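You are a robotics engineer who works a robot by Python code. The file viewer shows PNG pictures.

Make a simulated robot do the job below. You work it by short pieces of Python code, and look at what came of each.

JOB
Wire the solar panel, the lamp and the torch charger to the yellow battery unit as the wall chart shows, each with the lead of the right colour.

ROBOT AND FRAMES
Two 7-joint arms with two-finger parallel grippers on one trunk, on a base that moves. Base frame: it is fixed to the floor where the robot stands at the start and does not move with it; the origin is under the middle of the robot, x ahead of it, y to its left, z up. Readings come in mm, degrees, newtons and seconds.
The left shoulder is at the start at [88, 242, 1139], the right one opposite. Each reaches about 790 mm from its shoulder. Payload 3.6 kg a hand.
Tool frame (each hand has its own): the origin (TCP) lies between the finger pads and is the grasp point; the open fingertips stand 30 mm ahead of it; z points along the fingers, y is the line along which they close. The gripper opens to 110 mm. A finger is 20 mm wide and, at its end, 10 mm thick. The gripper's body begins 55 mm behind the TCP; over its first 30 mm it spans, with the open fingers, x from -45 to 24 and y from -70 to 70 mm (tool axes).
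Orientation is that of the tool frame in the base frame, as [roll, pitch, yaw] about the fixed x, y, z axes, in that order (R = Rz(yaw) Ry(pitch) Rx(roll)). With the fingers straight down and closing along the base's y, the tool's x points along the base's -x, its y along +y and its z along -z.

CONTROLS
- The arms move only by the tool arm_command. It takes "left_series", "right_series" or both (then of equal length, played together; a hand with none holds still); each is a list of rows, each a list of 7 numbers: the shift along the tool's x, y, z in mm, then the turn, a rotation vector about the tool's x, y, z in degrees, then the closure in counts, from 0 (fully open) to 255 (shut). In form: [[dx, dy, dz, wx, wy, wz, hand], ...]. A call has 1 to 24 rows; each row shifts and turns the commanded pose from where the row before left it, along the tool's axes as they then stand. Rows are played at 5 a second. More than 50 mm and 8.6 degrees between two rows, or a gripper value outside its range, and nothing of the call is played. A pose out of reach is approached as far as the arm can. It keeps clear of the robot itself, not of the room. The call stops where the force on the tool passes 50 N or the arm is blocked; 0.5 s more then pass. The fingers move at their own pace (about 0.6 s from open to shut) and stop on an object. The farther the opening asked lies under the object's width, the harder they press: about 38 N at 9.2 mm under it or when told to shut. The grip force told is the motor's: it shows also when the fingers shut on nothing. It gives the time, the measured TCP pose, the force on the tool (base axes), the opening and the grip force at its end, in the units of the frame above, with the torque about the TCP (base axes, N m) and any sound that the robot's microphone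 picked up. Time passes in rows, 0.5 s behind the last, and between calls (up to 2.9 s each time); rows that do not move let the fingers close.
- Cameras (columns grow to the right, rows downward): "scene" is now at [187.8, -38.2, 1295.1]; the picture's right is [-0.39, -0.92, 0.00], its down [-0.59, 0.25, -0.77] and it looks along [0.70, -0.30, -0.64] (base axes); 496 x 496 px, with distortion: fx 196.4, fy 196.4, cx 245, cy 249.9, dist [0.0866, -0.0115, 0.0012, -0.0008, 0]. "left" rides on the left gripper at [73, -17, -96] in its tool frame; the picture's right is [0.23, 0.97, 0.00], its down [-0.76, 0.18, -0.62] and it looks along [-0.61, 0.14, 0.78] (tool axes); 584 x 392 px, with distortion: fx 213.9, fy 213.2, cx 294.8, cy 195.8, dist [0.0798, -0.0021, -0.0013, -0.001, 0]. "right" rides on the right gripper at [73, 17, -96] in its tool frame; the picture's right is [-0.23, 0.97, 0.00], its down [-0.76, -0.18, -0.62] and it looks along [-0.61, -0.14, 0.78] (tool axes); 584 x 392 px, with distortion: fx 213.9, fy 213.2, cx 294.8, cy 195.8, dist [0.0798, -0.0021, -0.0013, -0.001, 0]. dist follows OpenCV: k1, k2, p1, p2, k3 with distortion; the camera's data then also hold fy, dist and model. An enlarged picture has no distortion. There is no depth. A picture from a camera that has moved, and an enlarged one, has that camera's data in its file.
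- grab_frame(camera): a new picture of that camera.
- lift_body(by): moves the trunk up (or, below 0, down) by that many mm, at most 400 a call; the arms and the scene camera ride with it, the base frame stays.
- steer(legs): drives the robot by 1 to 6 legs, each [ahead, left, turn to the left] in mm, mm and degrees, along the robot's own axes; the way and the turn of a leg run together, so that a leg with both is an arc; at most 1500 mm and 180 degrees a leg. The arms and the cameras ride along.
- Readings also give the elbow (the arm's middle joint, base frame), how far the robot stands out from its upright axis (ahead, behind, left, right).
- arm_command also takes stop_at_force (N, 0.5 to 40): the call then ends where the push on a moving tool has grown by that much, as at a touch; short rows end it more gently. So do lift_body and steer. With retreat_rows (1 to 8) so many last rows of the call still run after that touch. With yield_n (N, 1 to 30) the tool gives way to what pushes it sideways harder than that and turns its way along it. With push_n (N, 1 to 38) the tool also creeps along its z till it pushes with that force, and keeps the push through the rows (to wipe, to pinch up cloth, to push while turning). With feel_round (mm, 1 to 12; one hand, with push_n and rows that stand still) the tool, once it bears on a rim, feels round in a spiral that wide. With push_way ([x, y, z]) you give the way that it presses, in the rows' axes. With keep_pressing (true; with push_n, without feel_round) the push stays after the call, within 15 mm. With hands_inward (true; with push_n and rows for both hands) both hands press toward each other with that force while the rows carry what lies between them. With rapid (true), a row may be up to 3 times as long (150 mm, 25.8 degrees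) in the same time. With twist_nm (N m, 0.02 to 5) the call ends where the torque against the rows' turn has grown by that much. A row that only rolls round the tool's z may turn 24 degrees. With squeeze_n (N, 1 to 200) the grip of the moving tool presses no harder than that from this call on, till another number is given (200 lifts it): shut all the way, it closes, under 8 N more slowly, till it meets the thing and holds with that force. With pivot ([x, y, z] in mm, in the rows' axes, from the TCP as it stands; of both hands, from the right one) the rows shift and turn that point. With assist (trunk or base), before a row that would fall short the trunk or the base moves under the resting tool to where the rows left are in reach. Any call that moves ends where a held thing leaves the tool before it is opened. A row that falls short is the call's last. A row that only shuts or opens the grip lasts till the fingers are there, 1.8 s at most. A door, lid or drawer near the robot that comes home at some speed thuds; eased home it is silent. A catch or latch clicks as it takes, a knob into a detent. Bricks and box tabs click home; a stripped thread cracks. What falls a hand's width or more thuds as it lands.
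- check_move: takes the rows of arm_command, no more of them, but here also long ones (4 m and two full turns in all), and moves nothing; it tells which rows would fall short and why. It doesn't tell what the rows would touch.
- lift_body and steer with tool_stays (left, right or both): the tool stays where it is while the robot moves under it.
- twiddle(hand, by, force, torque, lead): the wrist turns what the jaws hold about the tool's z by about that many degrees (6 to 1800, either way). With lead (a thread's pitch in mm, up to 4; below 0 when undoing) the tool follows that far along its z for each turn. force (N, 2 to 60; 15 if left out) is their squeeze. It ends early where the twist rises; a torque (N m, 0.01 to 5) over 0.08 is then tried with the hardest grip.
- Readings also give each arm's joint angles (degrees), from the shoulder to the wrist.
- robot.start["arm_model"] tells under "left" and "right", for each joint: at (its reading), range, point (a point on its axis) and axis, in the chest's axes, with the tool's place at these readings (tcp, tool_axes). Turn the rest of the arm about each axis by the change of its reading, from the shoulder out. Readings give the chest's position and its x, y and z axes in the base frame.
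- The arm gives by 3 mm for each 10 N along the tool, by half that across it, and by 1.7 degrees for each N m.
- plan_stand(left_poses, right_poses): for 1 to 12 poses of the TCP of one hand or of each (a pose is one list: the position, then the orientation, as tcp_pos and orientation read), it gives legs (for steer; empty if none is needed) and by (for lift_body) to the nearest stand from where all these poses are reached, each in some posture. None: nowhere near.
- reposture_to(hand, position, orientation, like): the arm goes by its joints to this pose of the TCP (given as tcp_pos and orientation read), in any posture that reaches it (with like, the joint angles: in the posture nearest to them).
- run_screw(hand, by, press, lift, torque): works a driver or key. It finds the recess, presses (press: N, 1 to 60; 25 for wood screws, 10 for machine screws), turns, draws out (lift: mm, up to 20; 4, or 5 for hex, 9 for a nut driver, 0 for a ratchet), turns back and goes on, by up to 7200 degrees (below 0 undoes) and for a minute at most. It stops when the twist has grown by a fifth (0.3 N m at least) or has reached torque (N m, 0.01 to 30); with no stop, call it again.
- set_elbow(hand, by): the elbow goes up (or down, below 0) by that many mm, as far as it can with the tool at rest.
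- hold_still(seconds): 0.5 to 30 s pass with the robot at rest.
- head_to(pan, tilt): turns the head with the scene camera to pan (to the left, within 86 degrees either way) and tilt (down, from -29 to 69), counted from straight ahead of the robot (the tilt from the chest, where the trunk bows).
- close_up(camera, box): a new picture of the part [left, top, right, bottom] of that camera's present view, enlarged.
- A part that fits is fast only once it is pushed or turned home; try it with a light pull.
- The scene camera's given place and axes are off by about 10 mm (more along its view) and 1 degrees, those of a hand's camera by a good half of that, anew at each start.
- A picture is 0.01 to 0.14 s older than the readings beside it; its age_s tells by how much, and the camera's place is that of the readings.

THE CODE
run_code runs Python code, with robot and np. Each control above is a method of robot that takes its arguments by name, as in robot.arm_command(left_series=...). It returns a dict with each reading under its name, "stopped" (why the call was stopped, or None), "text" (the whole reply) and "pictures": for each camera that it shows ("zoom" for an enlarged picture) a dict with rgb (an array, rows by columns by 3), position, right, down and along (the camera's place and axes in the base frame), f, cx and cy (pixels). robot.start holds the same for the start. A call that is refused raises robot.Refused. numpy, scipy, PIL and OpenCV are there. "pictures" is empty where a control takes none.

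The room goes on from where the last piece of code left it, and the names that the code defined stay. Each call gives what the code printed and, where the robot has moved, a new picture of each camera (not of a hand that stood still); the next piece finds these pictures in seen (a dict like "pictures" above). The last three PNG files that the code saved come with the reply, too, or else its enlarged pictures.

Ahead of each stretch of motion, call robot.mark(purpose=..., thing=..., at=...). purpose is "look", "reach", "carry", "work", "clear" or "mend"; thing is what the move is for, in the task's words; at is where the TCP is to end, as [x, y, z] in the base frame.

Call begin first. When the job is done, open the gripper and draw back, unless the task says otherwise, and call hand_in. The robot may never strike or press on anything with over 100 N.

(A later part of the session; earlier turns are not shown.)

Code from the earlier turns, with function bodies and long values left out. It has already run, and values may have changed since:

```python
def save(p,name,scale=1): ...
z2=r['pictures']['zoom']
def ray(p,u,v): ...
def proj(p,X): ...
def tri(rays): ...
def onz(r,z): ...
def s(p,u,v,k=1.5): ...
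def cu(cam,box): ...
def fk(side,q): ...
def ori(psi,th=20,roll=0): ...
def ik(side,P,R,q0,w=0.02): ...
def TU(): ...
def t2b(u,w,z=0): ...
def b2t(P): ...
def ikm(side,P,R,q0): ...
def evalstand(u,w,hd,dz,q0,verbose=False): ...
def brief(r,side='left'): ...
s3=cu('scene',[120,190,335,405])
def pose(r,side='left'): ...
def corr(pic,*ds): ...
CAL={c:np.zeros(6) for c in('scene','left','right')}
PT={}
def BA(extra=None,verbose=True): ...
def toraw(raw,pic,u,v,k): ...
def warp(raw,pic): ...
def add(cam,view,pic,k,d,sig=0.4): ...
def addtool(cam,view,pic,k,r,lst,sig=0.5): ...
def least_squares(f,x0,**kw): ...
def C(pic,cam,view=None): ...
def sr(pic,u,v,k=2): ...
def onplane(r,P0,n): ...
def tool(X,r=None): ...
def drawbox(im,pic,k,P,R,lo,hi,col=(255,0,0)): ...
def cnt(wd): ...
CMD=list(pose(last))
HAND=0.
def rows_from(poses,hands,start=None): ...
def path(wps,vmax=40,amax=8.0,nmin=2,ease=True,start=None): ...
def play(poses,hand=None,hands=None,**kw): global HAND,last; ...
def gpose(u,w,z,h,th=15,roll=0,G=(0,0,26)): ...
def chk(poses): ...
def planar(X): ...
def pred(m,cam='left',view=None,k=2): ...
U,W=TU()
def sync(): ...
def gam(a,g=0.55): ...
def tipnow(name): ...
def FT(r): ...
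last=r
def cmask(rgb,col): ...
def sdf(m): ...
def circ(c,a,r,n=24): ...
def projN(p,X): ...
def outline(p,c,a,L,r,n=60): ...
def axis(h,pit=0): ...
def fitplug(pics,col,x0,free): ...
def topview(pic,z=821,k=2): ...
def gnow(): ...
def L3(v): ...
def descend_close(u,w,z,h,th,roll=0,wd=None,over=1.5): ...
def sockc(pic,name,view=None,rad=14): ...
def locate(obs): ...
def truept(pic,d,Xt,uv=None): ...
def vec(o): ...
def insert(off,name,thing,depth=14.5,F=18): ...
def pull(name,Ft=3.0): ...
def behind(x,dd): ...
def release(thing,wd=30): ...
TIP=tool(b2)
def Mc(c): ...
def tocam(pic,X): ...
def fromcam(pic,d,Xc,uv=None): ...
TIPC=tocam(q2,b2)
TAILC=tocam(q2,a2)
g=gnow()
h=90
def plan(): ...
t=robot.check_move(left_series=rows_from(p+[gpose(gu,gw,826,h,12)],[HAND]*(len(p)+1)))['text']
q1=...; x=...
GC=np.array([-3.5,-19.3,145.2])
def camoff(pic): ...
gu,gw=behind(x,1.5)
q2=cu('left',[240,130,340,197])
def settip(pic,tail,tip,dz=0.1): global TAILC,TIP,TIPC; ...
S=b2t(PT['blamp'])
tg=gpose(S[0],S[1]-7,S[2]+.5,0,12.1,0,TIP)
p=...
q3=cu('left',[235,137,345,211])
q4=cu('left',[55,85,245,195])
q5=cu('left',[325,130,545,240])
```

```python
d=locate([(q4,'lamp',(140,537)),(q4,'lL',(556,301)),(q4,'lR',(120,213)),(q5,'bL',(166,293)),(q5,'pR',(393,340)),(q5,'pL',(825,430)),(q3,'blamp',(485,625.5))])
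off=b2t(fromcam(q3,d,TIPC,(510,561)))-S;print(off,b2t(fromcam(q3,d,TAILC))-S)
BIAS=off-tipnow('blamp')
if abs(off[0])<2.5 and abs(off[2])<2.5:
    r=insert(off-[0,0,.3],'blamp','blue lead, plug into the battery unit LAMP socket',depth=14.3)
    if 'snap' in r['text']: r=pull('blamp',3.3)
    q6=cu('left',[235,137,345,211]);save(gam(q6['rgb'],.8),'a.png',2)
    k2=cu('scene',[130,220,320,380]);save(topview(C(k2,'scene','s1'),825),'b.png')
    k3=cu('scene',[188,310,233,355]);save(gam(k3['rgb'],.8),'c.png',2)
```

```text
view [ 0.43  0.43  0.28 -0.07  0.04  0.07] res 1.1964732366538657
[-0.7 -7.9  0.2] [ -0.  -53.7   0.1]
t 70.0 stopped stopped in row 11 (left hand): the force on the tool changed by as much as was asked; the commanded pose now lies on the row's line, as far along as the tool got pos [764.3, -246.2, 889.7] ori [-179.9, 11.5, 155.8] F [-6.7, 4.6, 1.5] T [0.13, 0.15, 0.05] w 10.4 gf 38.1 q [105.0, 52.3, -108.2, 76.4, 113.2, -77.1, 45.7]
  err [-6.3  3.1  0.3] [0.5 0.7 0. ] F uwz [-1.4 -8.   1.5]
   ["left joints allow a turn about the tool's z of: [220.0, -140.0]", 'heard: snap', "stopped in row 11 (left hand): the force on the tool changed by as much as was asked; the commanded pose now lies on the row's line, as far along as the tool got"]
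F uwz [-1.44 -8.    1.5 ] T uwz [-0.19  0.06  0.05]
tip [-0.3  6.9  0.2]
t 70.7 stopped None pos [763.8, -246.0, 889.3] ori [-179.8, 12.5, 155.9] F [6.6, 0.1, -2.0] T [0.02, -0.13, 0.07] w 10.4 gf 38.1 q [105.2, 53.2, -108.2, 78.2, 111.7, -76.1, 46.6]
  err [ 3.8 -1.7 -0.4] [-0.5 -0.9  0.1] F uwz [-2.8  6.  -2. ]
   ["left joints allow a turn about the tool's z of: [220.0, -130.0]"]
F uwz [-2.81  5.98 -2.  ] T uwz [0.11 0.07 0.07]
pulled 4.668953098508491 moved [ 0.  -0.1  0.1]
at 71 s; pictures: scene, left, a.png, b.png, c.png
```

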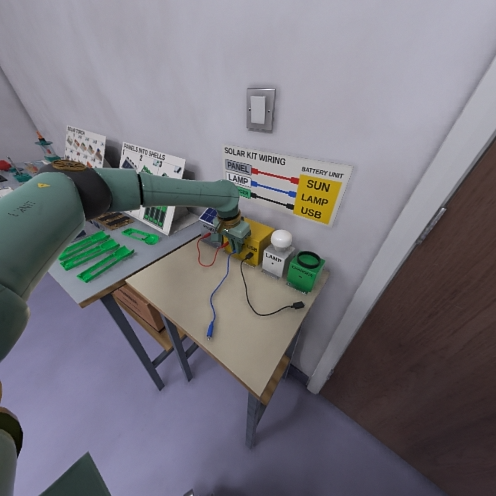

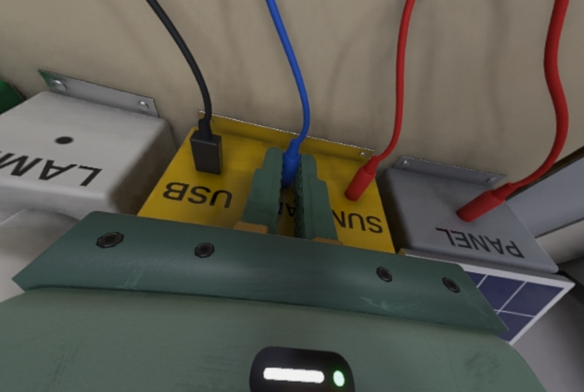

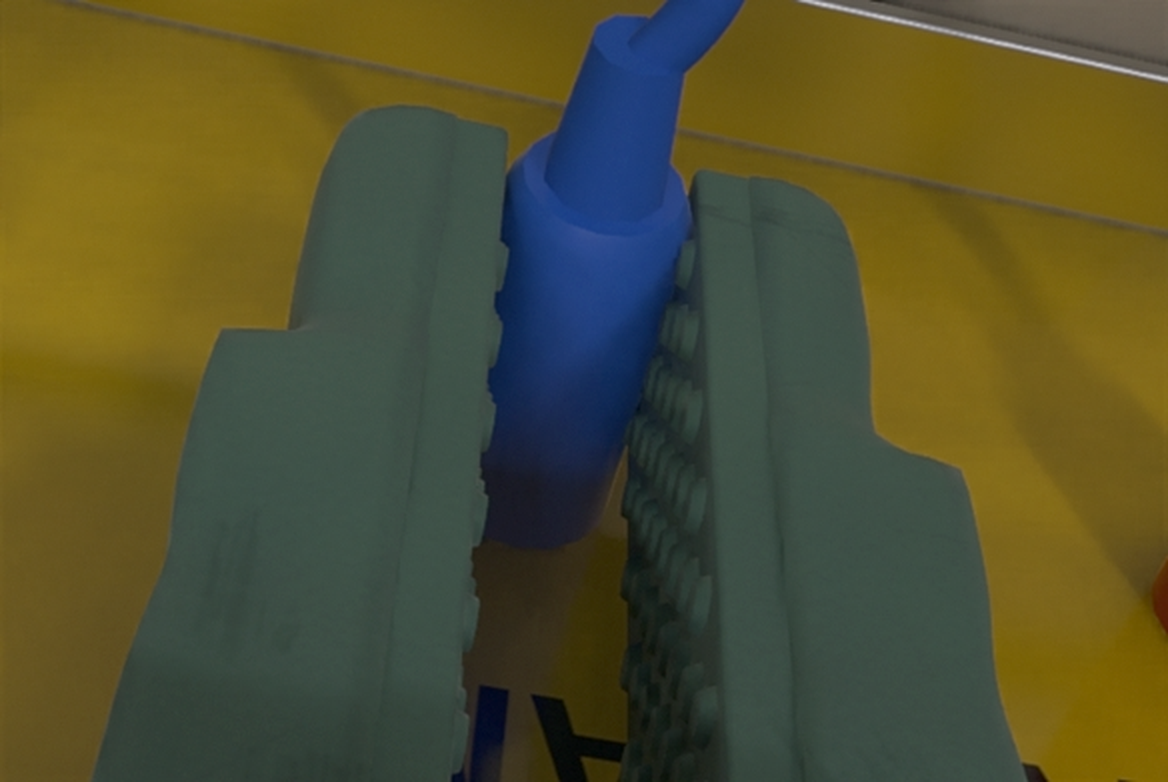

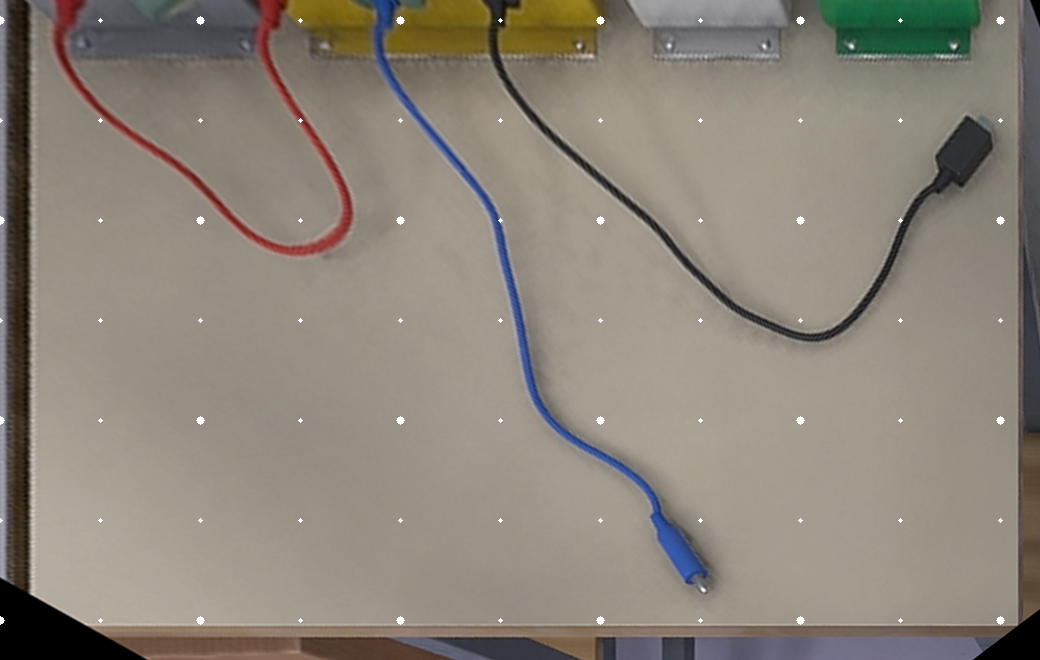

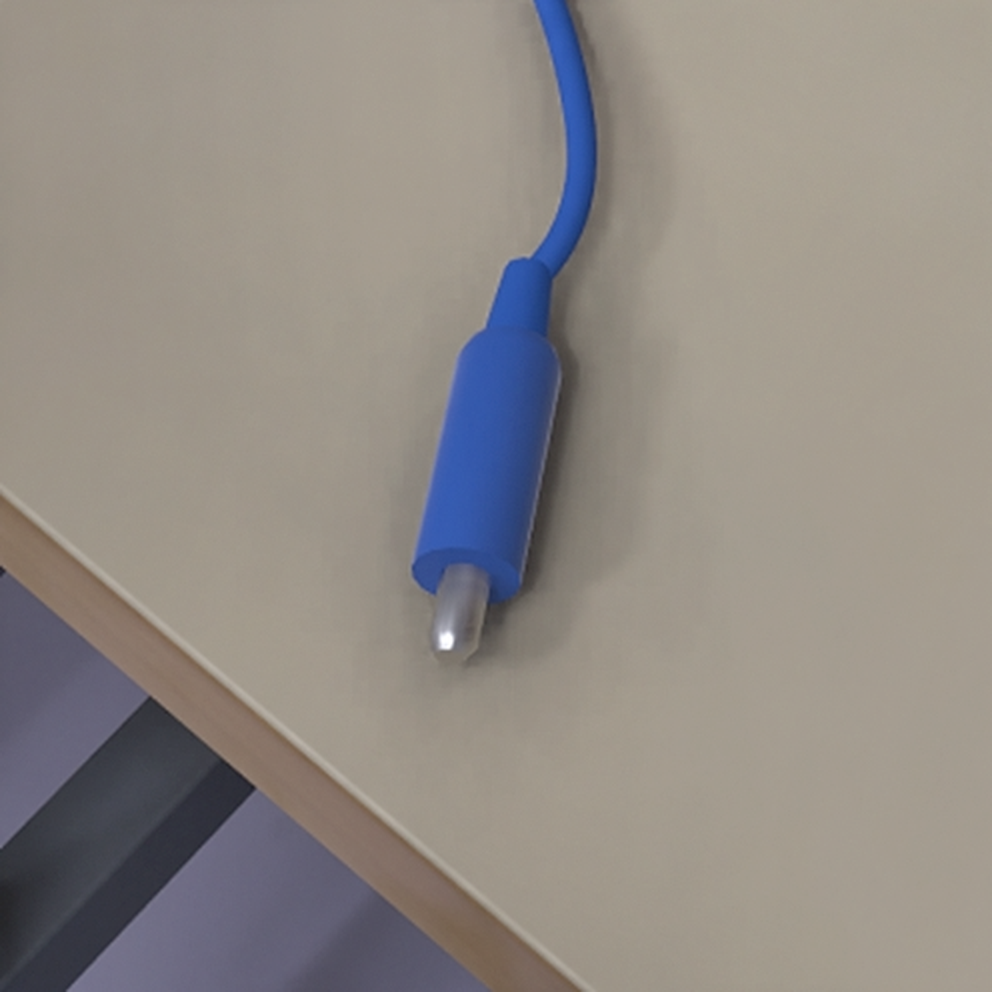

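```python
x,e=fitplug([C(k3,'scene','s1')],'blue',[341,33,825.8,-148,28,5.8,0],[0,1,3,5]);print(x,e)
c3=C(s3,'scene','s1');Bc,e=tri([sr(c3,746,232),sr(C(z2,'scene','0s'),325,202,1)]);print(b2t(Bc),e,[np.linalg.norm(np.cross(Bc-o,dd)) for o,dd in(sr(c3,696,228),sr(c3,796,232))])
for th in(12,15,18):
    P,R=gpose(356.6,298.4-15.5,864.4,0,th)
    print(th,[b2t(P+R@X) for X in([-24,0,-55],[-45,0,-55],[-45,0,-85])])
sync();g=gnow();gu,gw=behind(x,2);h=x[3];th=15
def plan(): return path([(CMD[0]+[0,0,22]-W*5,CMD[1]),gpose(g[0]+15,g[1]-55,903,-28,13),gpose(gu-8,gw+16,866,h+10,th),gpose(gu,gw,845,h,th)],vmax=32,amax=8.4)
p=plan();print(len(p));chk(p[1::2]+[gpose(gu,gw,826,h,th)])
```

```text
[ 340.5   32.7  825.8 -146.    28.     5.8    0. ] 0.3681353498658524
[356.4 338.5 938.5] [1.0, 1.0] [np.float64(32.50034412525339), np.float64(31.748686706160633)]
12 [array([356.6, 289.5, 948.6]), array([356.6, 310.1, 953. ]), array([356.6, 303.8, 982.3])]
15 [array([356.6, 285.1, 948.9]), array([356.6, 305.4, 954.3]), array([356.6, 297.6, 983.3])]
18 [array([356.6, 280.7, 948.9]), array([356.6, 300.7, 955.3]), array([356.6, 291.4, 983.9])]
20
every row is in reach
at 71 s; pictures: scene
```

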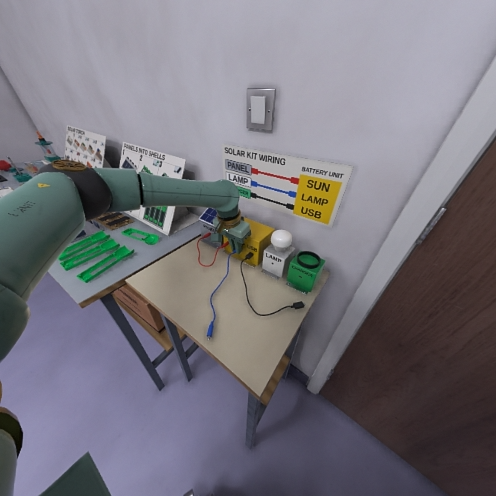

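```python
th=16
release('blue lead, plug in the LAMP socket')
robot.mark(purpose='reach',thing='blue lead, second plug',at=L3(gpose(gu,gw,826.8,h,th)[0]))
r=play(plan());print(gnow())
q1=cu('left',[240,110,340,177]);save(gam(q1['rgb'],.8),'a.png',2)
x,e=fitplug([C(q1,'left')],'blue',x,[0,1,3,5]);print(x,e,camoff(q1))
```

```text
t 71.7 stopped None pos [764.3, -246.2, 890.3] ori [-179.9, 12.5, 155.9] F [-0.6, 0.3, -0.4] T [0.01, -0.01, -0.01] w 30.6 gf 0.1 q [105.2, 53.2, -108.2, 78.1, 111.7, -76.1, 46.6]
  err [ 0.5 -0.2  1. ] [ 0.1 -0.   0. ] F uwz [-0.  -0.7 -0.4]
   ["left joints allow a turn about the tool's z of: [220.0, -130.0]"]
t 76.1 stopped None pos [501.6, -250.8, 871.2] ori [-179.8, 16.1, 9.6] F [0.2, -0.5, 0.8] T [0.03, -0.02, 0.0] w 30.6 gf 0.1 q [96.0, 68.3, -100.9, 122.5, 124.6, -94.4, -66.2]
  err [-1.2  0.5  1.2] [ 0.2  0.1 -0.2] F uwz [0.4 0.4 0.8]
   ["left joints allow a turn about the tool's z of: [110.0, -250.0]"]
[339.4  32.9 846.2]
[ 339.5   33.9  825.8 -146.5   28.     5.8    0. ] 0.25246619172500573 [-0.3  0.1  1.9]
at 76 s; pictures: scene, left, a.png
```

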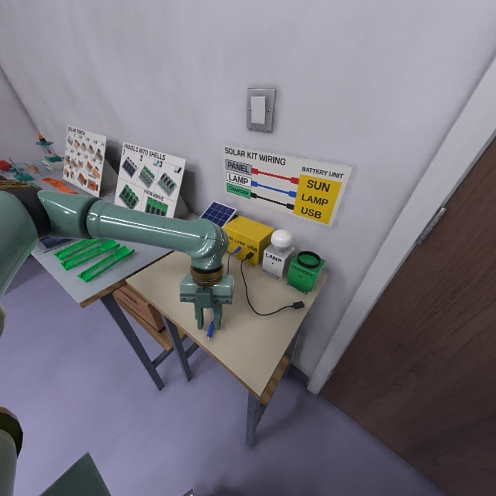

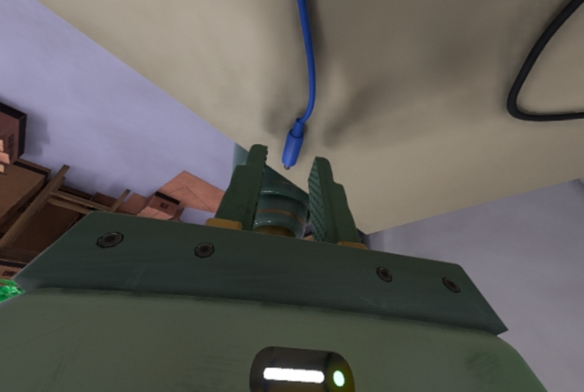

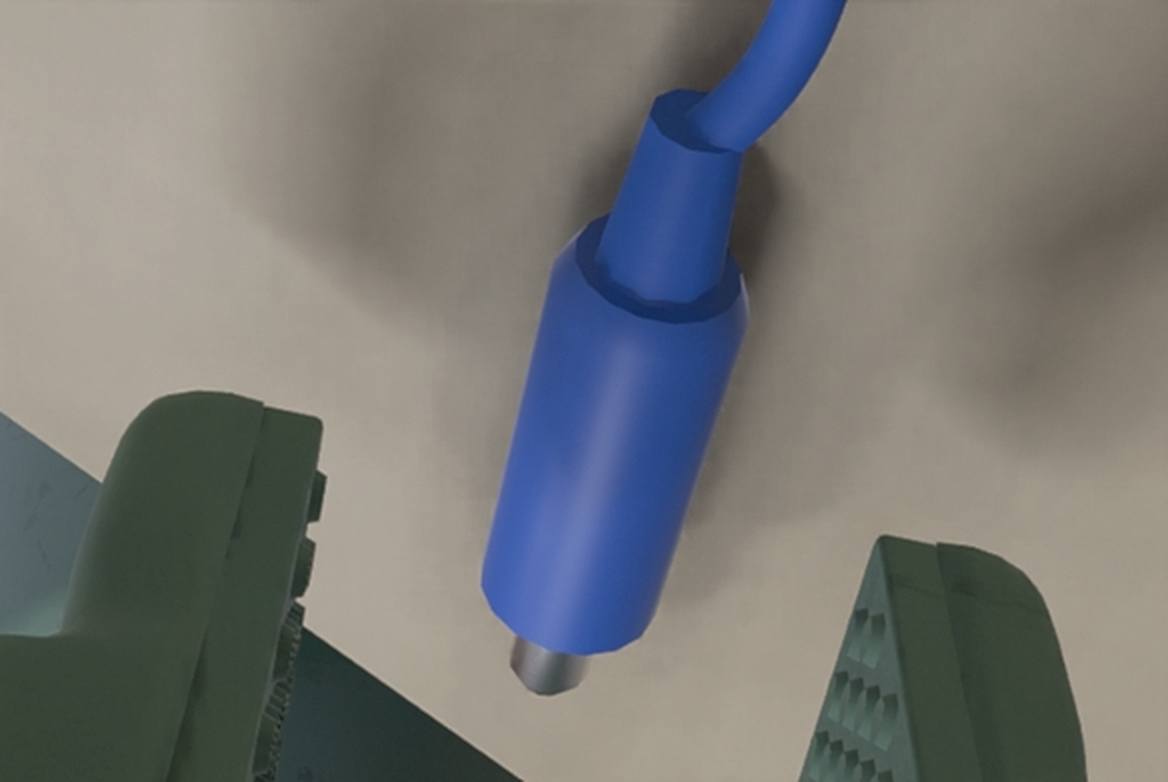

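```python
x[:2]=[339.7,33.6];gu,gw=behind(x,2)
ok=descend_close(gu,gw,826.9,x[3],th,over=0.9)
q2=cu('left',[240,130,340,197]);save(gam(q2['rgb'],.8),'a.png',2);STq2=last;print(camoff(q2))
```

```text
t 77.9 stopped stopped in row 6 (left hand): the force on the tool changed by as much as was asked; the commanded pose now lies on the row's line, as far along as the tool got pos [502.8, -250.9, 852.2] ori [-179.8, 16.2, 9.2] F [-1.0, 1.5, 1.9] T [-0.02, 0.01, -0.02] w 30.5 gf 0.0 q [93.1, 67.4, -101.2, 120.9, 121.6, -92.1, -68.4]
  err [-1.2  0.1  1.2] [ 0.2  0.2 -0.1] F uwz [-1.  -1.5  1.9]
   ["left joints allow a turn about the tool's z of: [110.0, -250.0]", "stopped in row 6 (left hand): the force on the tool changed by as much as was asked; the commanded pose now lies on the row's line, as far along as the tool got"]
G [339.   34.  827.2]
t 78.4 stopped None pos [503.3, -251.3, 852.1] ori [-179.8, 16.3, 9.3] F [-0.6, 0.5, 0.9] T [-0.01, -0.01, 0.0] w 10.4 gf 37.8 q [93.1, 67.4, -101.2, 120.9, 121.6, -92.1, -68.4]
  err [ 0.5 -0.4 -0.1] [-0.   0.1  0.1] F uwz [-0.2 -0.8  0.9]
   ["left joints allow a turn about the tool's z of: [110.0, -250.0]"]
G [339.2  34.6 827.1]
[0.5 0.3 0.6]
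at 78 s; pictures: scene, left, a.png
```

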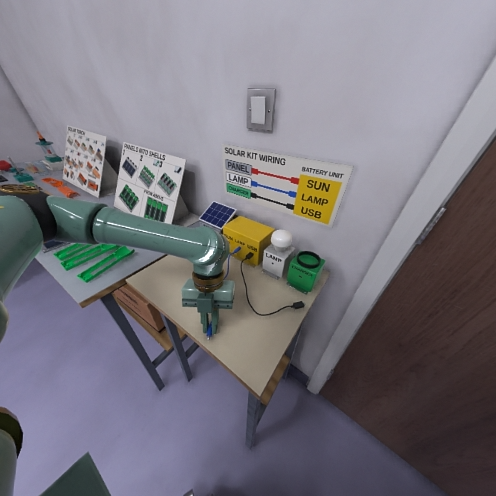

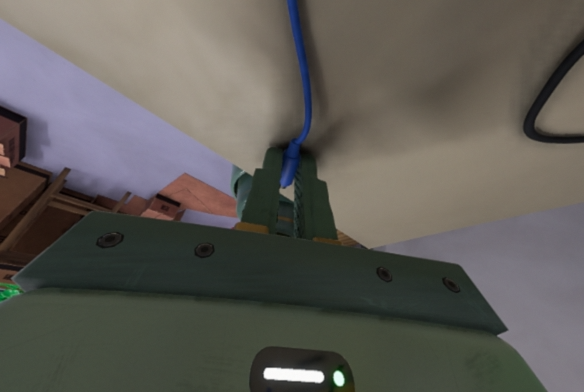

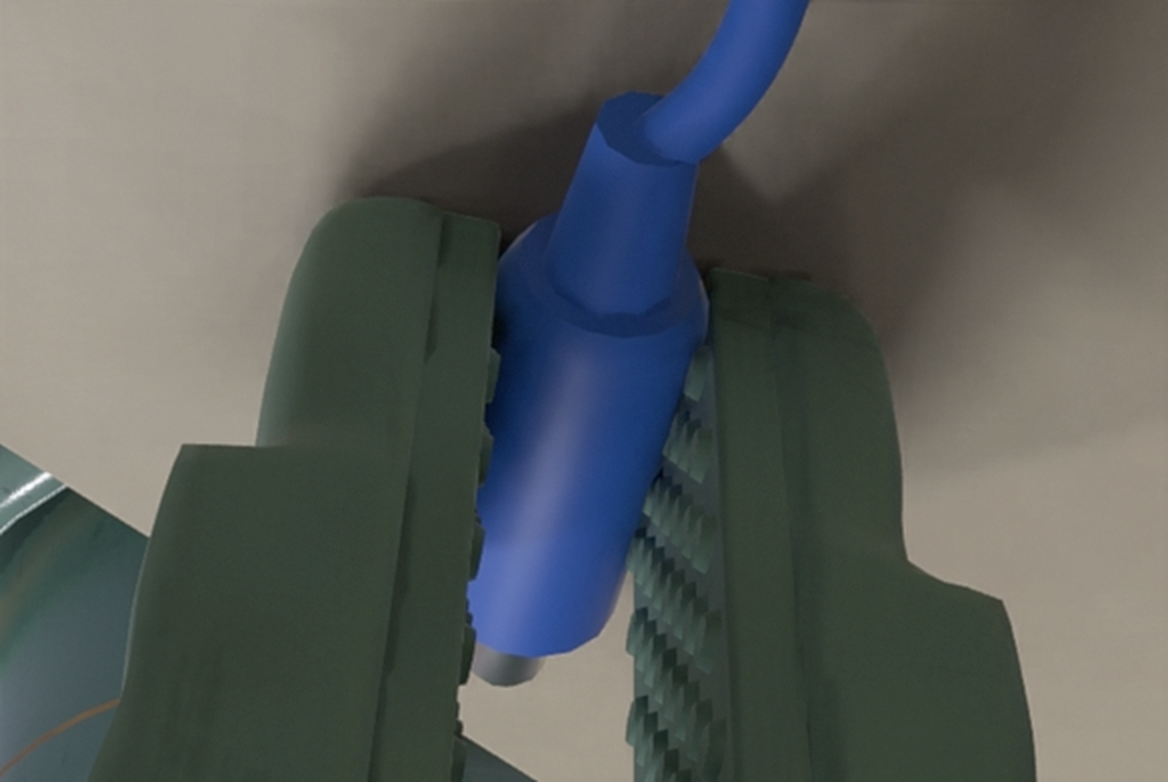

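```python
settip(q2,(647,128),(508,659),dz=-0.5)
S=b2t(PT['lamp'])
sync();tg=gpose(S[0],S[1]-7,S[2]+.3,0,16.2,0,TIP)
p=path([gpose(340,44,850,-141,16),gpose(360,130,895,-72,16),gpose(361,215,892,-16,16),gpose(S[0]+1,S[1]-24,S[2]+8,-2,16,0,TIP),tg],vmax=24,amax=8);print(len(p))
robot.mark(purpose='carry',thing='blue lead, plug to the lamp socket',at=L3(gpose(S[0],S[1]+8,S[2],0,16,0,TIP)[0]))
r=play(p);print(tipnow('lamp'))
q3=cu('left',[235,137,345,211]);save(gam(q3['rgb'],.8),'a.png',2);pred(q3)
print(proj(C(q3,'left'),fromcam(q3,np.zeros(6),TIPC))*2,proj(C(q3,'left'),fromcam(q3,np.zeros(6),TAILC))*2)
q4=cu('left',[85,85,265,195]);save(gam(q4['rgb'],.8),'b.png',2);pred(q4)
q5=cu('left',[325,120,545,230]);save(gam(q5['rgb'],.8),'c.png',2);pred(q5)
```

```text
len 45.02243847053069 [-21.5  -0.3  32.8] [ -8.5  -7.1 163.5]
21
t 83.3 stopped None pos [695.5, -359.6, 891.4] ori [-179.7, 16.5, 156.1] F [0.0, -0.2, 0.0] T [0.03, -0.02, 0.03] w 10.5 gf 38.2 q [105.3, 45.6, -107.0, 94.5, 100.1, -76.6, 73.9]
  err [-0.4  1.8  1.1] [-0.4 -0.2  0.3] F uwz [0.2 0.1 0. ]
   ["left joints allow a turn about the tool's z of: [240.0, -100.0]"]
[-1.5 -8.   1.6]
{'lL': (808, 182), 'lR': (246, 62), 'lamp': (466, 571)}
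[515.5 522.8] [641.1  42.9]
{'cL': (753, 326), 'cR': (290, 229), 'charger': (384, 579), 'lR': (1115, 404)}
{'bL': (874, 469), 'bR': (189, 322), 'blamp': (594, 641), 'pR': (1065, 510), 'sun': (886, 695), 'usb': (278, 584)}
at 83 s; pictures: scene, left, a.png, b.png, c.png
```

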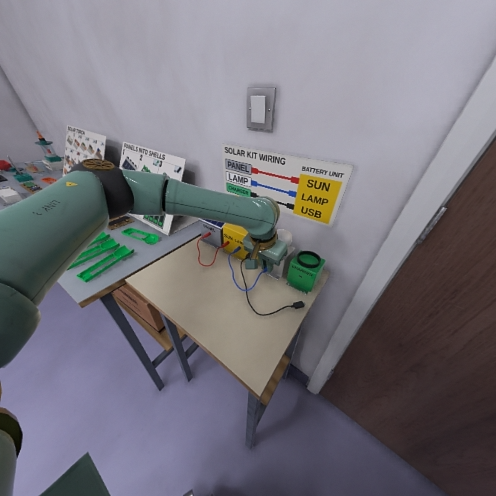

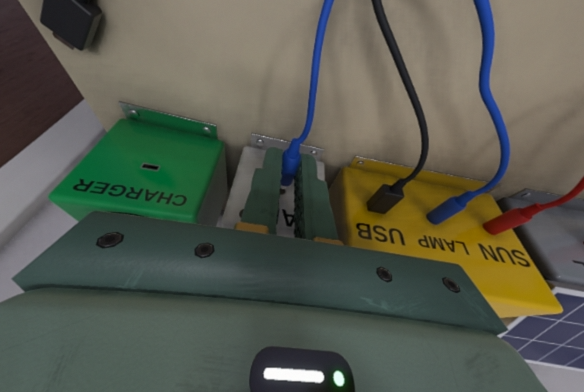

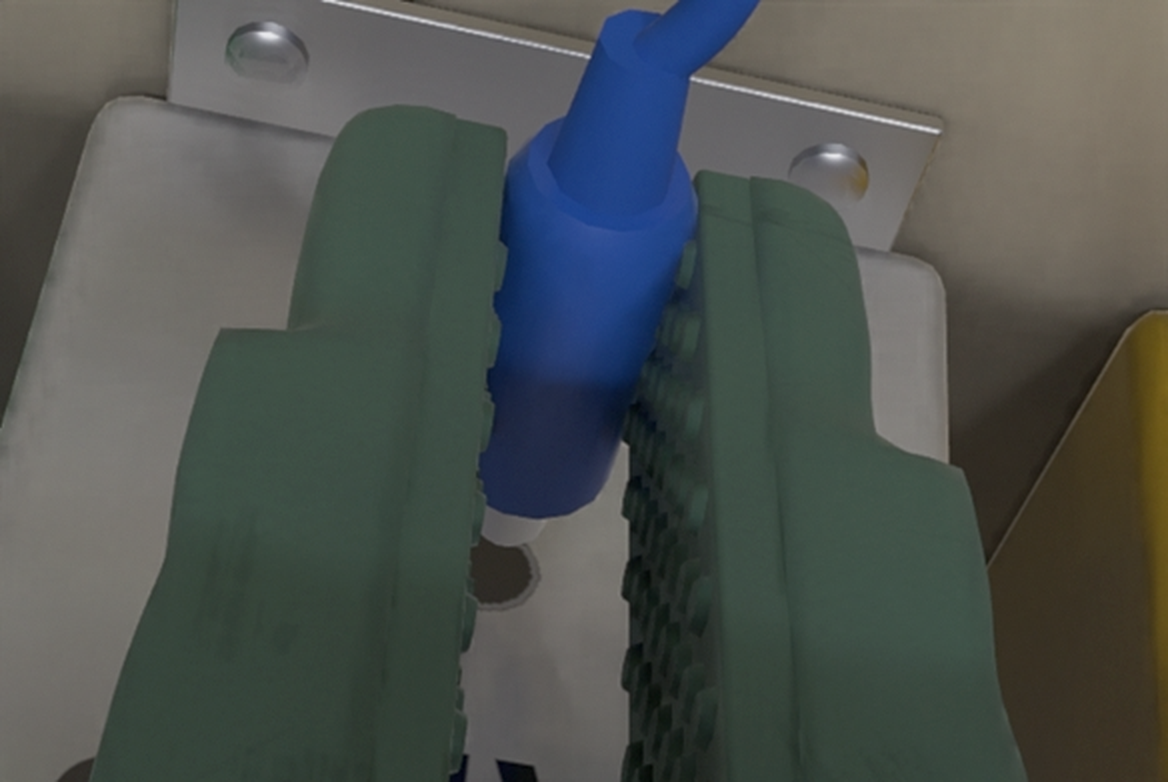

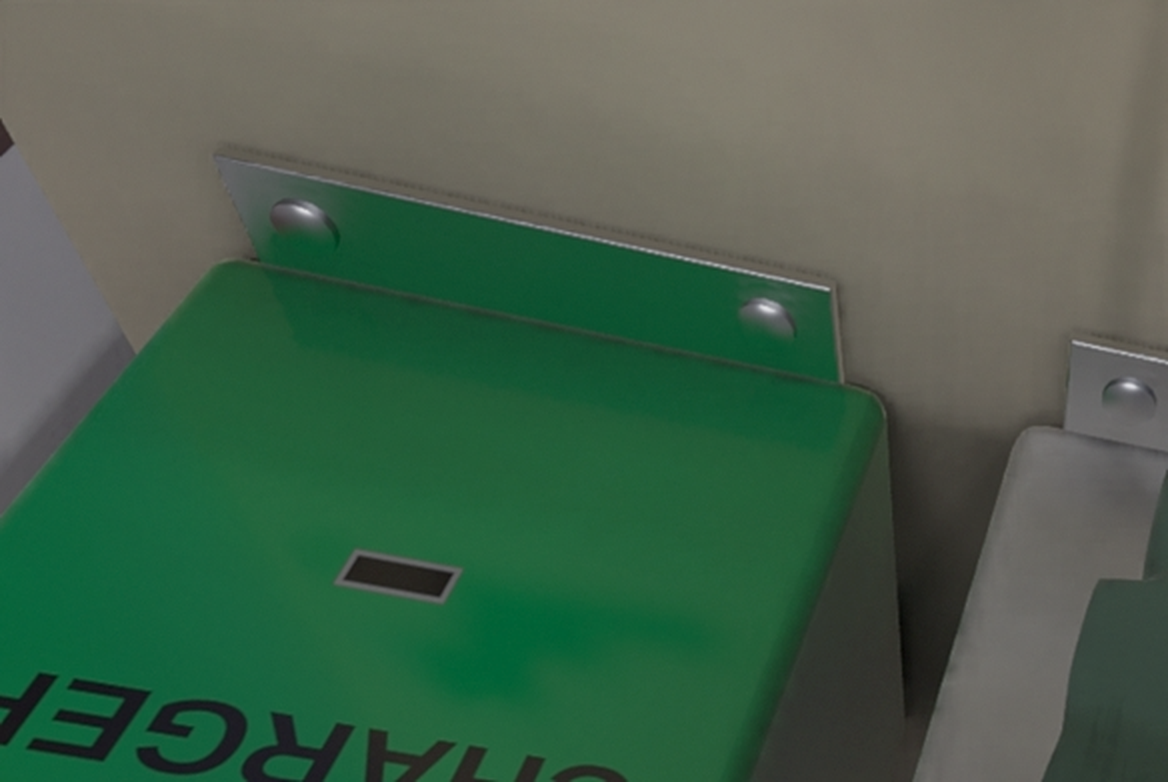

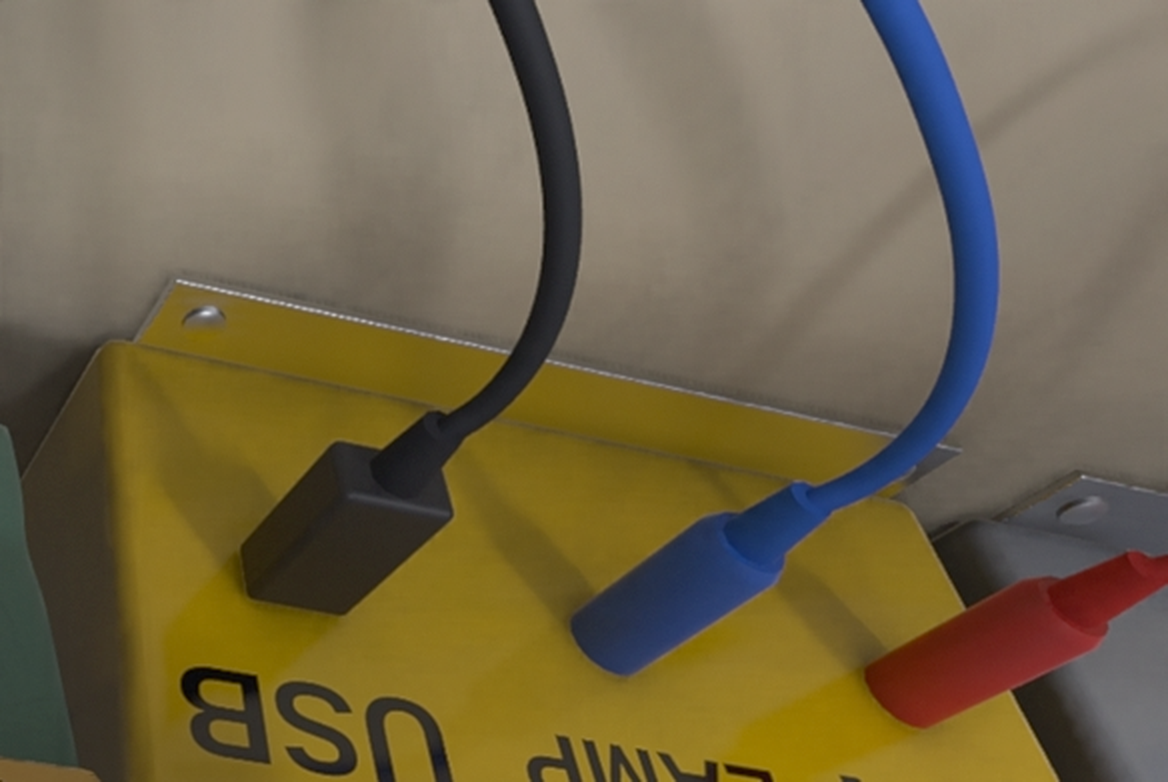

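```python
d=locate([(q4,'charger',(399,576)),(q4,'cL',(767,321)),(q4,'cR',(305,225)),(q3,'lR',(267,53)),(q3,'lL',(829,174)),(q5,'pR',(1081,510)),(q3,'lamp',(493,570))])
off=b2t(fromcam(q3,d,TIPC,(513,523)))-S;print(off,b2t(fromcam(q3,d,TAILC,(648,43)))-S)
kk=cu('left',[25,0,125,67]);dkk=d.copy();save(gam(kk['rgb'],.6),'b.png',2)
BIAS=off-tipnow('lamp')
if abs(off[0])<2.5 and abs(off[2])<2.5:
    r=insert(off-[0,0,.3],'lamp','blue lead, plug into the lamp socket',depth=13.3)
    if 'snap' in r['text']: r=pull('lamp',2.8)
    q6=cu('left',[235,137,345,211]);save(gam(q6['rgb'],.8),'a.png',2)
    k3=cu('scene',[275,283,320,328]);save(gam(k3['rgb'],.6),'c.png',2)
```

```text
view [-1.53  0.08  0.49 -0.07 -0.1  -0.05] res 1.570926962035471
[-0.6 -7.7  1.4] [ -0.3 -52.9   1.1]
t 85.8 stopped None pos [709.5, -367.5, 890.8] ori [-179.8, 16.1, 156.1] F [-12.2, 7.3, 5.7] T [0.12, 0.16, 0.08] w 10.4 gf 38.3 q [104.2, 42.8, -106.1, 88.6, 102.0, -76.7, 70.5]
  err [-4.9  1.3  0.5] [0.2 0.3 0. ] F uwz [ -1.6 -14.1   5.7]
   ["left joints allow a turn about the tool's z of: [240.0, -100.0]", 'heard: snap']
F uwz [ -1.64 -14.12   5.7 ] T uwz [-0.2   0.04  0.08]
tip [0.8 8.1 0.6]
t 86.8 stopped None pos [709.1, -367.4, 890.4] ori [-179.8, 16.8, 156.0] F [4.5, -1.9, 0.3] T [-0.03, -0.13, 0.03] w 10.4 gf 37.8 q [104.3, 43.7, -106.1, 90.3, 100.6, -76.2, 71.6]
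  err [ 6.  -2.8 -0.4] [-0.3 -0.6 -0.1] F uwz [-0.1  4.9  0.3]
   ["left joints allow a turn about the tool's z of: [240.0, -100.0]"]
F uwz [-0.12  4.88  0.3 ] T uwz [0.13 0.03 0.03]
pulled 6.992811565511573 moved [ 0.1 -0.1 -0. ]
at 87 s; pictures: scene, left, b.png, a.png, c.png
```

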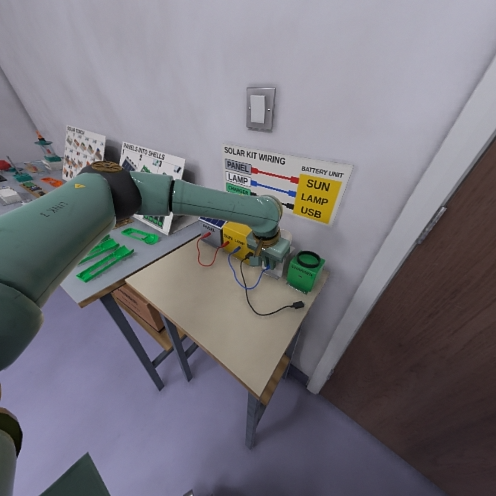

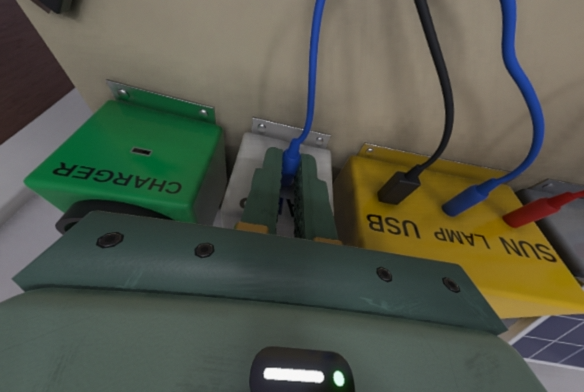

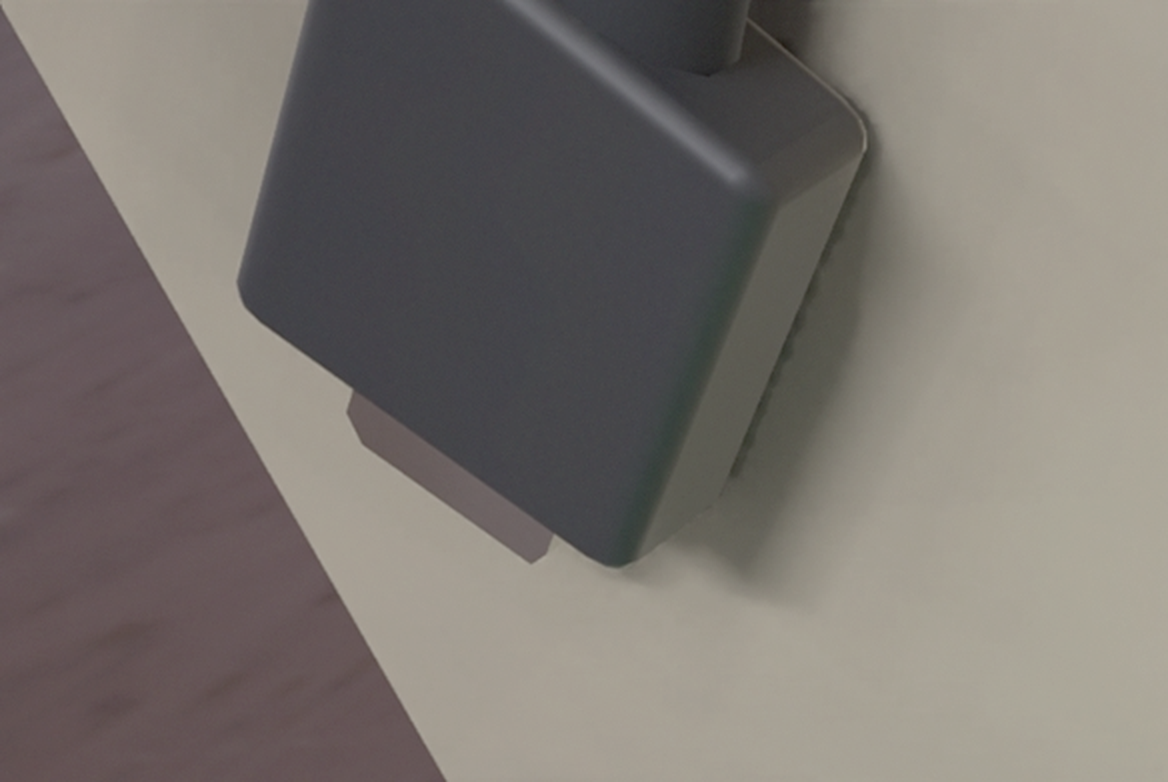

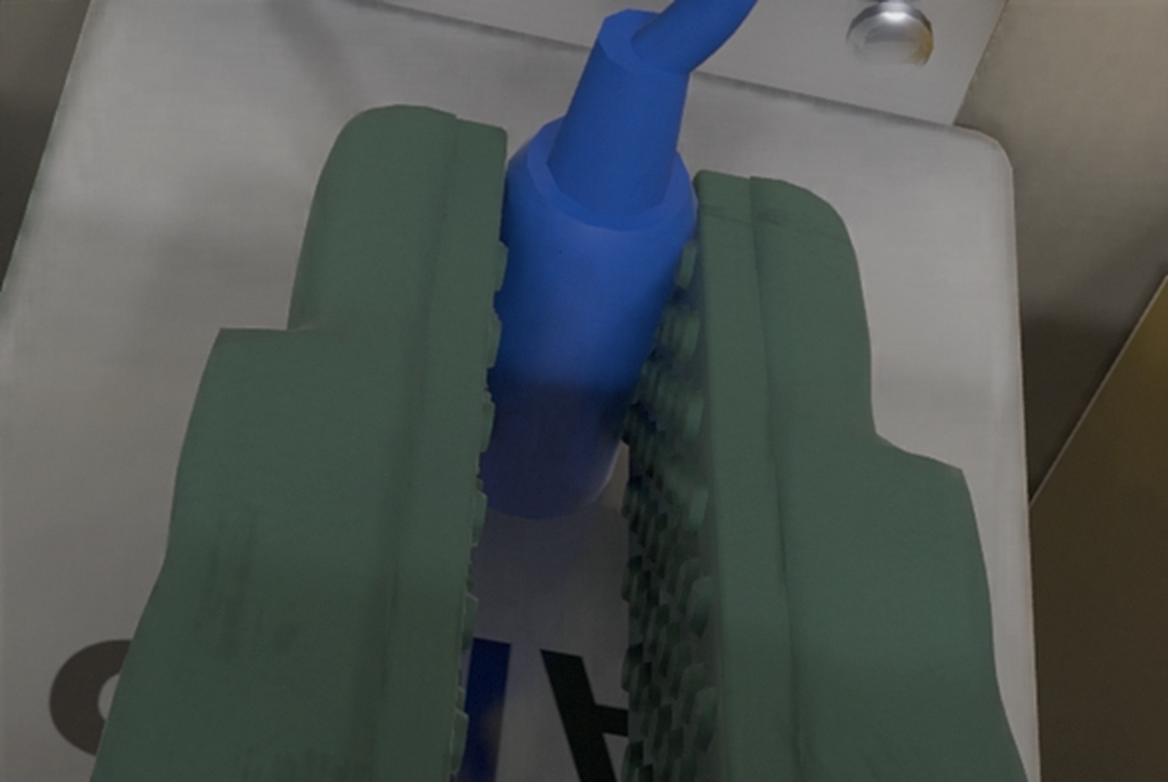

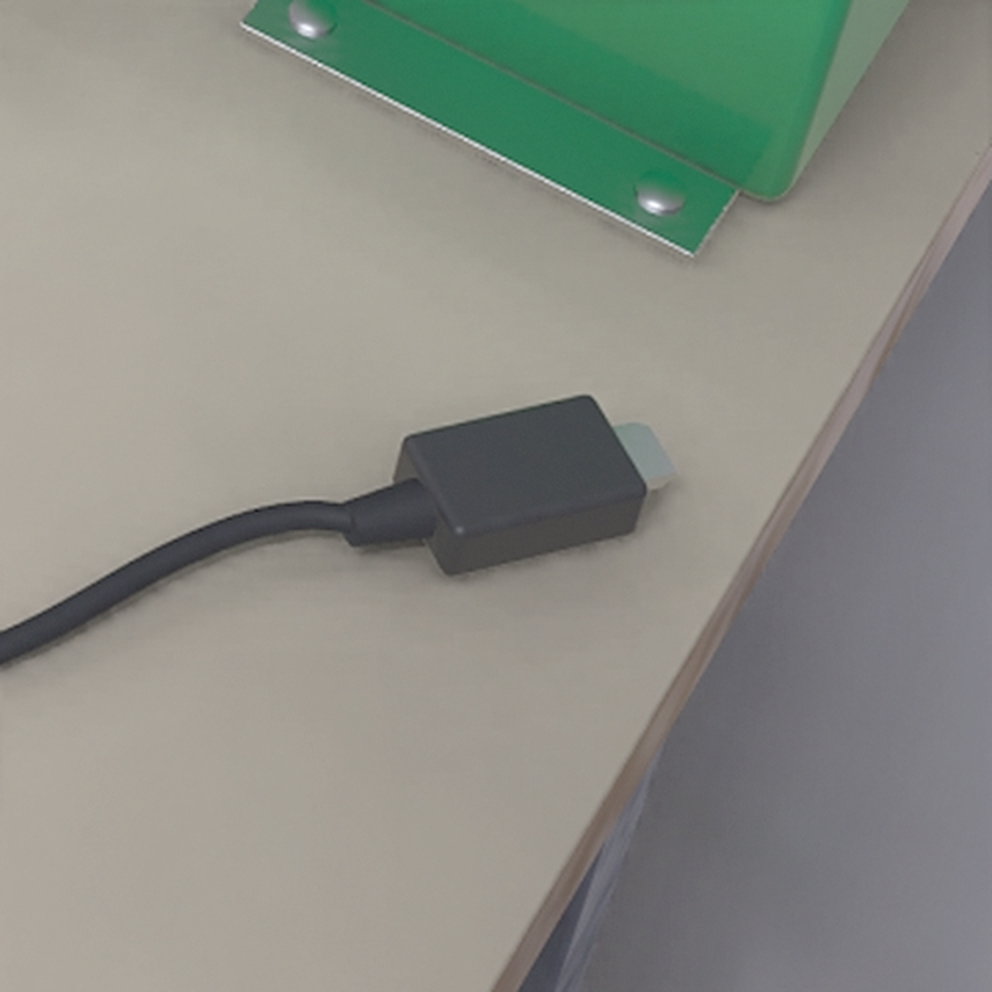

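```python
ck=corr(kk,CAL['left'],dkk);cs=C(k3,'scene','s1')
print('scene bias',[b2t(onz(sr(cs,*uv),PT[n][2]))-b2t(PT[n]) for n,uv in(('cL',(312,17)),('cR',(660,193)))])
A={n:b2t(onz(sr(ck,*uv),z)) for n,uv,z in(('fR',(232,302),829.5),('fL',(628,580),829.5),('bL',(773,192),829.5),('bL0',(878,125),819.6),('tR',(362,443),825.9),('tL',(532,564),825.9))};print(A)
B={n:b2t(onz(sr(cs,*uv),z)) for n,uv,z in(('fR',(648,489),829.5),('fL',(592,392),829.5),('bL',(403,437),829.5),('bR',(458,536),829.5),('bR0',(447,577),819.6),('tR',(678,471),825.9),('tL',(651,426),825.9))};print(B)
for n,uv1,uv2 in(('fR',(232,302),(648,489)),('fL',(628,580),(592,392)),('tR',(362,443),(678,471)),('tL',(532,564),(651,426))): X,e=tri([sr(ck,*uv1),sr(cs,*uv2)]);print(n,b2t(X),e)
dv=(A['fL']-A['bL'])+(B['fL']-B['bL'])+(B['fR']-B['bR']);h=-np.degrees(np.arctan2(dv[0],dv[1]));fc=(A['fL']+A['fR'])/2;print(h,fc)
gu,gw=behind([fc[0],fc[1],0,h],14.5);th=12
P,R=gpose(gu,gw,826,h,th);print([b2t(P+R@X) for X in([-24,57,-55],[-45,57,-55],[-45,0,-55],[24,57,-55],[73,-17,-80])])
print([b2t(onplane(sr(corr(q4,CAL['left'],dkk),*uv),PT['charger'],W))-b2t(PT['charger']) for uv in((357,548),(464,567),(444,604),(334,585))])
```

```text
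scene bias [array([-0.3,  0.4,  0. ]), array([-0.8,  0.4,  0. ])]
{'fR': array([495.5, 239.9, 829.5]), 'fL': array([482.9, 249.3, 829.5]), 'bL': array([467.3, 228.6, 829.5]), 'bL0': array([468. , 229.1, 819.6]), 'tR': array([496.2, 247.6, 825.9]), 'tL': array([490.6, 252. , 825.9])}
{'fR': array([495.6, 239.8, 829.5]), 'fL': array([483.9, 249.4, 829.5]), 'bL': array([467.8, 228.4, 829.5]), 'bR': array([479.8, 219.1, 829.5]), 'bR0': array([479.6, 220.3, 819.6]), 'tR': array([497. , 247.6, 825.9]), 'tL': array([491.4, 252.1, 825.9])}
fR [495.6 239.9 829.4] [0.0, 0.0]
fL [483.7 250.  828.6] [0.1, 0.1]
tR [496.9 248.1 825.2] [0.1, 0.1]
tL [491.3 252.6 825.1] [0.1, 0.1]
-37.186423907048805 [489.2 244.6 829.5]
[array([439. , 272.8, 910.2]), array([451.5, 289.1, 914.6]), array([496.9, 254.7, 914.6]), array([410.7, 235.4, 900.2]), array([437.5, 148.3, 914.5])]
[array([ 5.2,  0. , -2.5]), array([-5.5, -0. , -2.6]), array([-5.5, -0. ,  2.6]), array([ 5.2, -0. ,  2.8])]
at 87 s; pictures: none, as the robot has not moved
```

```python
release('blue lead, plug in the lamp',32)
g=gnow();robot.mark(purpose='reach',thing='black lead, small plug',at=L3(gpose(gu,gw,826.3,h,th)[0]))
p=path([(CMD[0]+[0,0,20]-W*7,CMD[1]),gpose(g[0]+35,g[1]-28,895,-10,15),gpose(gu-12,gw+2,870,h+4,th),gpose(gu,gw,843,h,th)],vmax=26)
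r=play(p);print(gnow())
q1=cu('left',[240,110,340,177]);save(gam(q1['rgb'],.6),'a.png',2)
if not r['stopped']:
    ok=descend_close(gu,gw,826.3,h,th,over=0.8)
    q2=cu('left',[240,130,340,197]);save(gam(q2['rgb'],.6),'b.png',2);STq2=last;print(camoff(q2))
```

```text
t 88.6 stopped None pos [709.8, -368.2, 890.9] ori [180.0, 16.0, 156.0] F [-0.8, 0.3, 0.4] T [-0.03, 0.0, 0.03] w 31.4 gf 0.1 q [104.3, 43.1, -106.1, 89.3, 101.7, -76.7, 71.0]
  err [ 0.7 -0.8  0.5] [0.5 0.7 0.1] F uwz [ 0.1 -0.9  0.4]
   ["left joints allow a turn about the tool's z of: [240.0, -100.0]"]
t 90.9 stopped None pos [614.6, -458.0, 866.6] ori [180.0, 12.5, 118.4] F [0.1, -0.3, 0.5] T [0.06, 0.02, -0.02] w 31.4 gf 0.0 q [98.9, 34.1, -101.9, 95.3, 103.2, -77.6, 47.4]
  err [-1.7  0.  -1.8] [-0.4 -0.2 -0.1] F uwz [0.2 0.2 0.5]
   ["left joints allow a turn about the tool's z of: [220.0, -140.0]"]
[481.3 231.7 841.2]
t 92.1 stopped None pos [615.0, -457.4, 852.7] ori [179.9, 12.0, 118.4] F [-0.1, 0.0, 0.2] T [-0.02, 0.0, 0.0] w 31.4 gf 0.0 q [97.2, 33.3, -102.2, 93.8, 101.8, -76.6, 46.7]
  err [-1.3  0.6  1.8] [ 0.  -0.1 -0.1] F uwz [ 0.  -0.1  0.2]
   ["left joints allow a turn about the tool's z of: [220.0, -130.0]"]
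G [480.4 231.6 827.3]
t 92.6 stopped None pos [616.3, -457.9, 851.2] ori [180.0, 11.9, 118.4] F [-0.9, 0.1, 1.6] T [-0.03, 0.05, -0.03] w 14.9 gf 38.5 q [97.1, 33.3, -102.1, 93.4, 102.1, -76.7, 46.3]
  err [ 1.3 -0.5 -1.5] [ 0.   0.1 -0. ] F uwz [ 0.3 -0.9  1.6]
   ["left joints allow a turn about the tool's z of: [220.0, -130.0]"]
G [480.3 233.  825.8]
[ 2.2 -0.4  0.3]
at 93 s; pictures: scene, left, a.png, b.png
```

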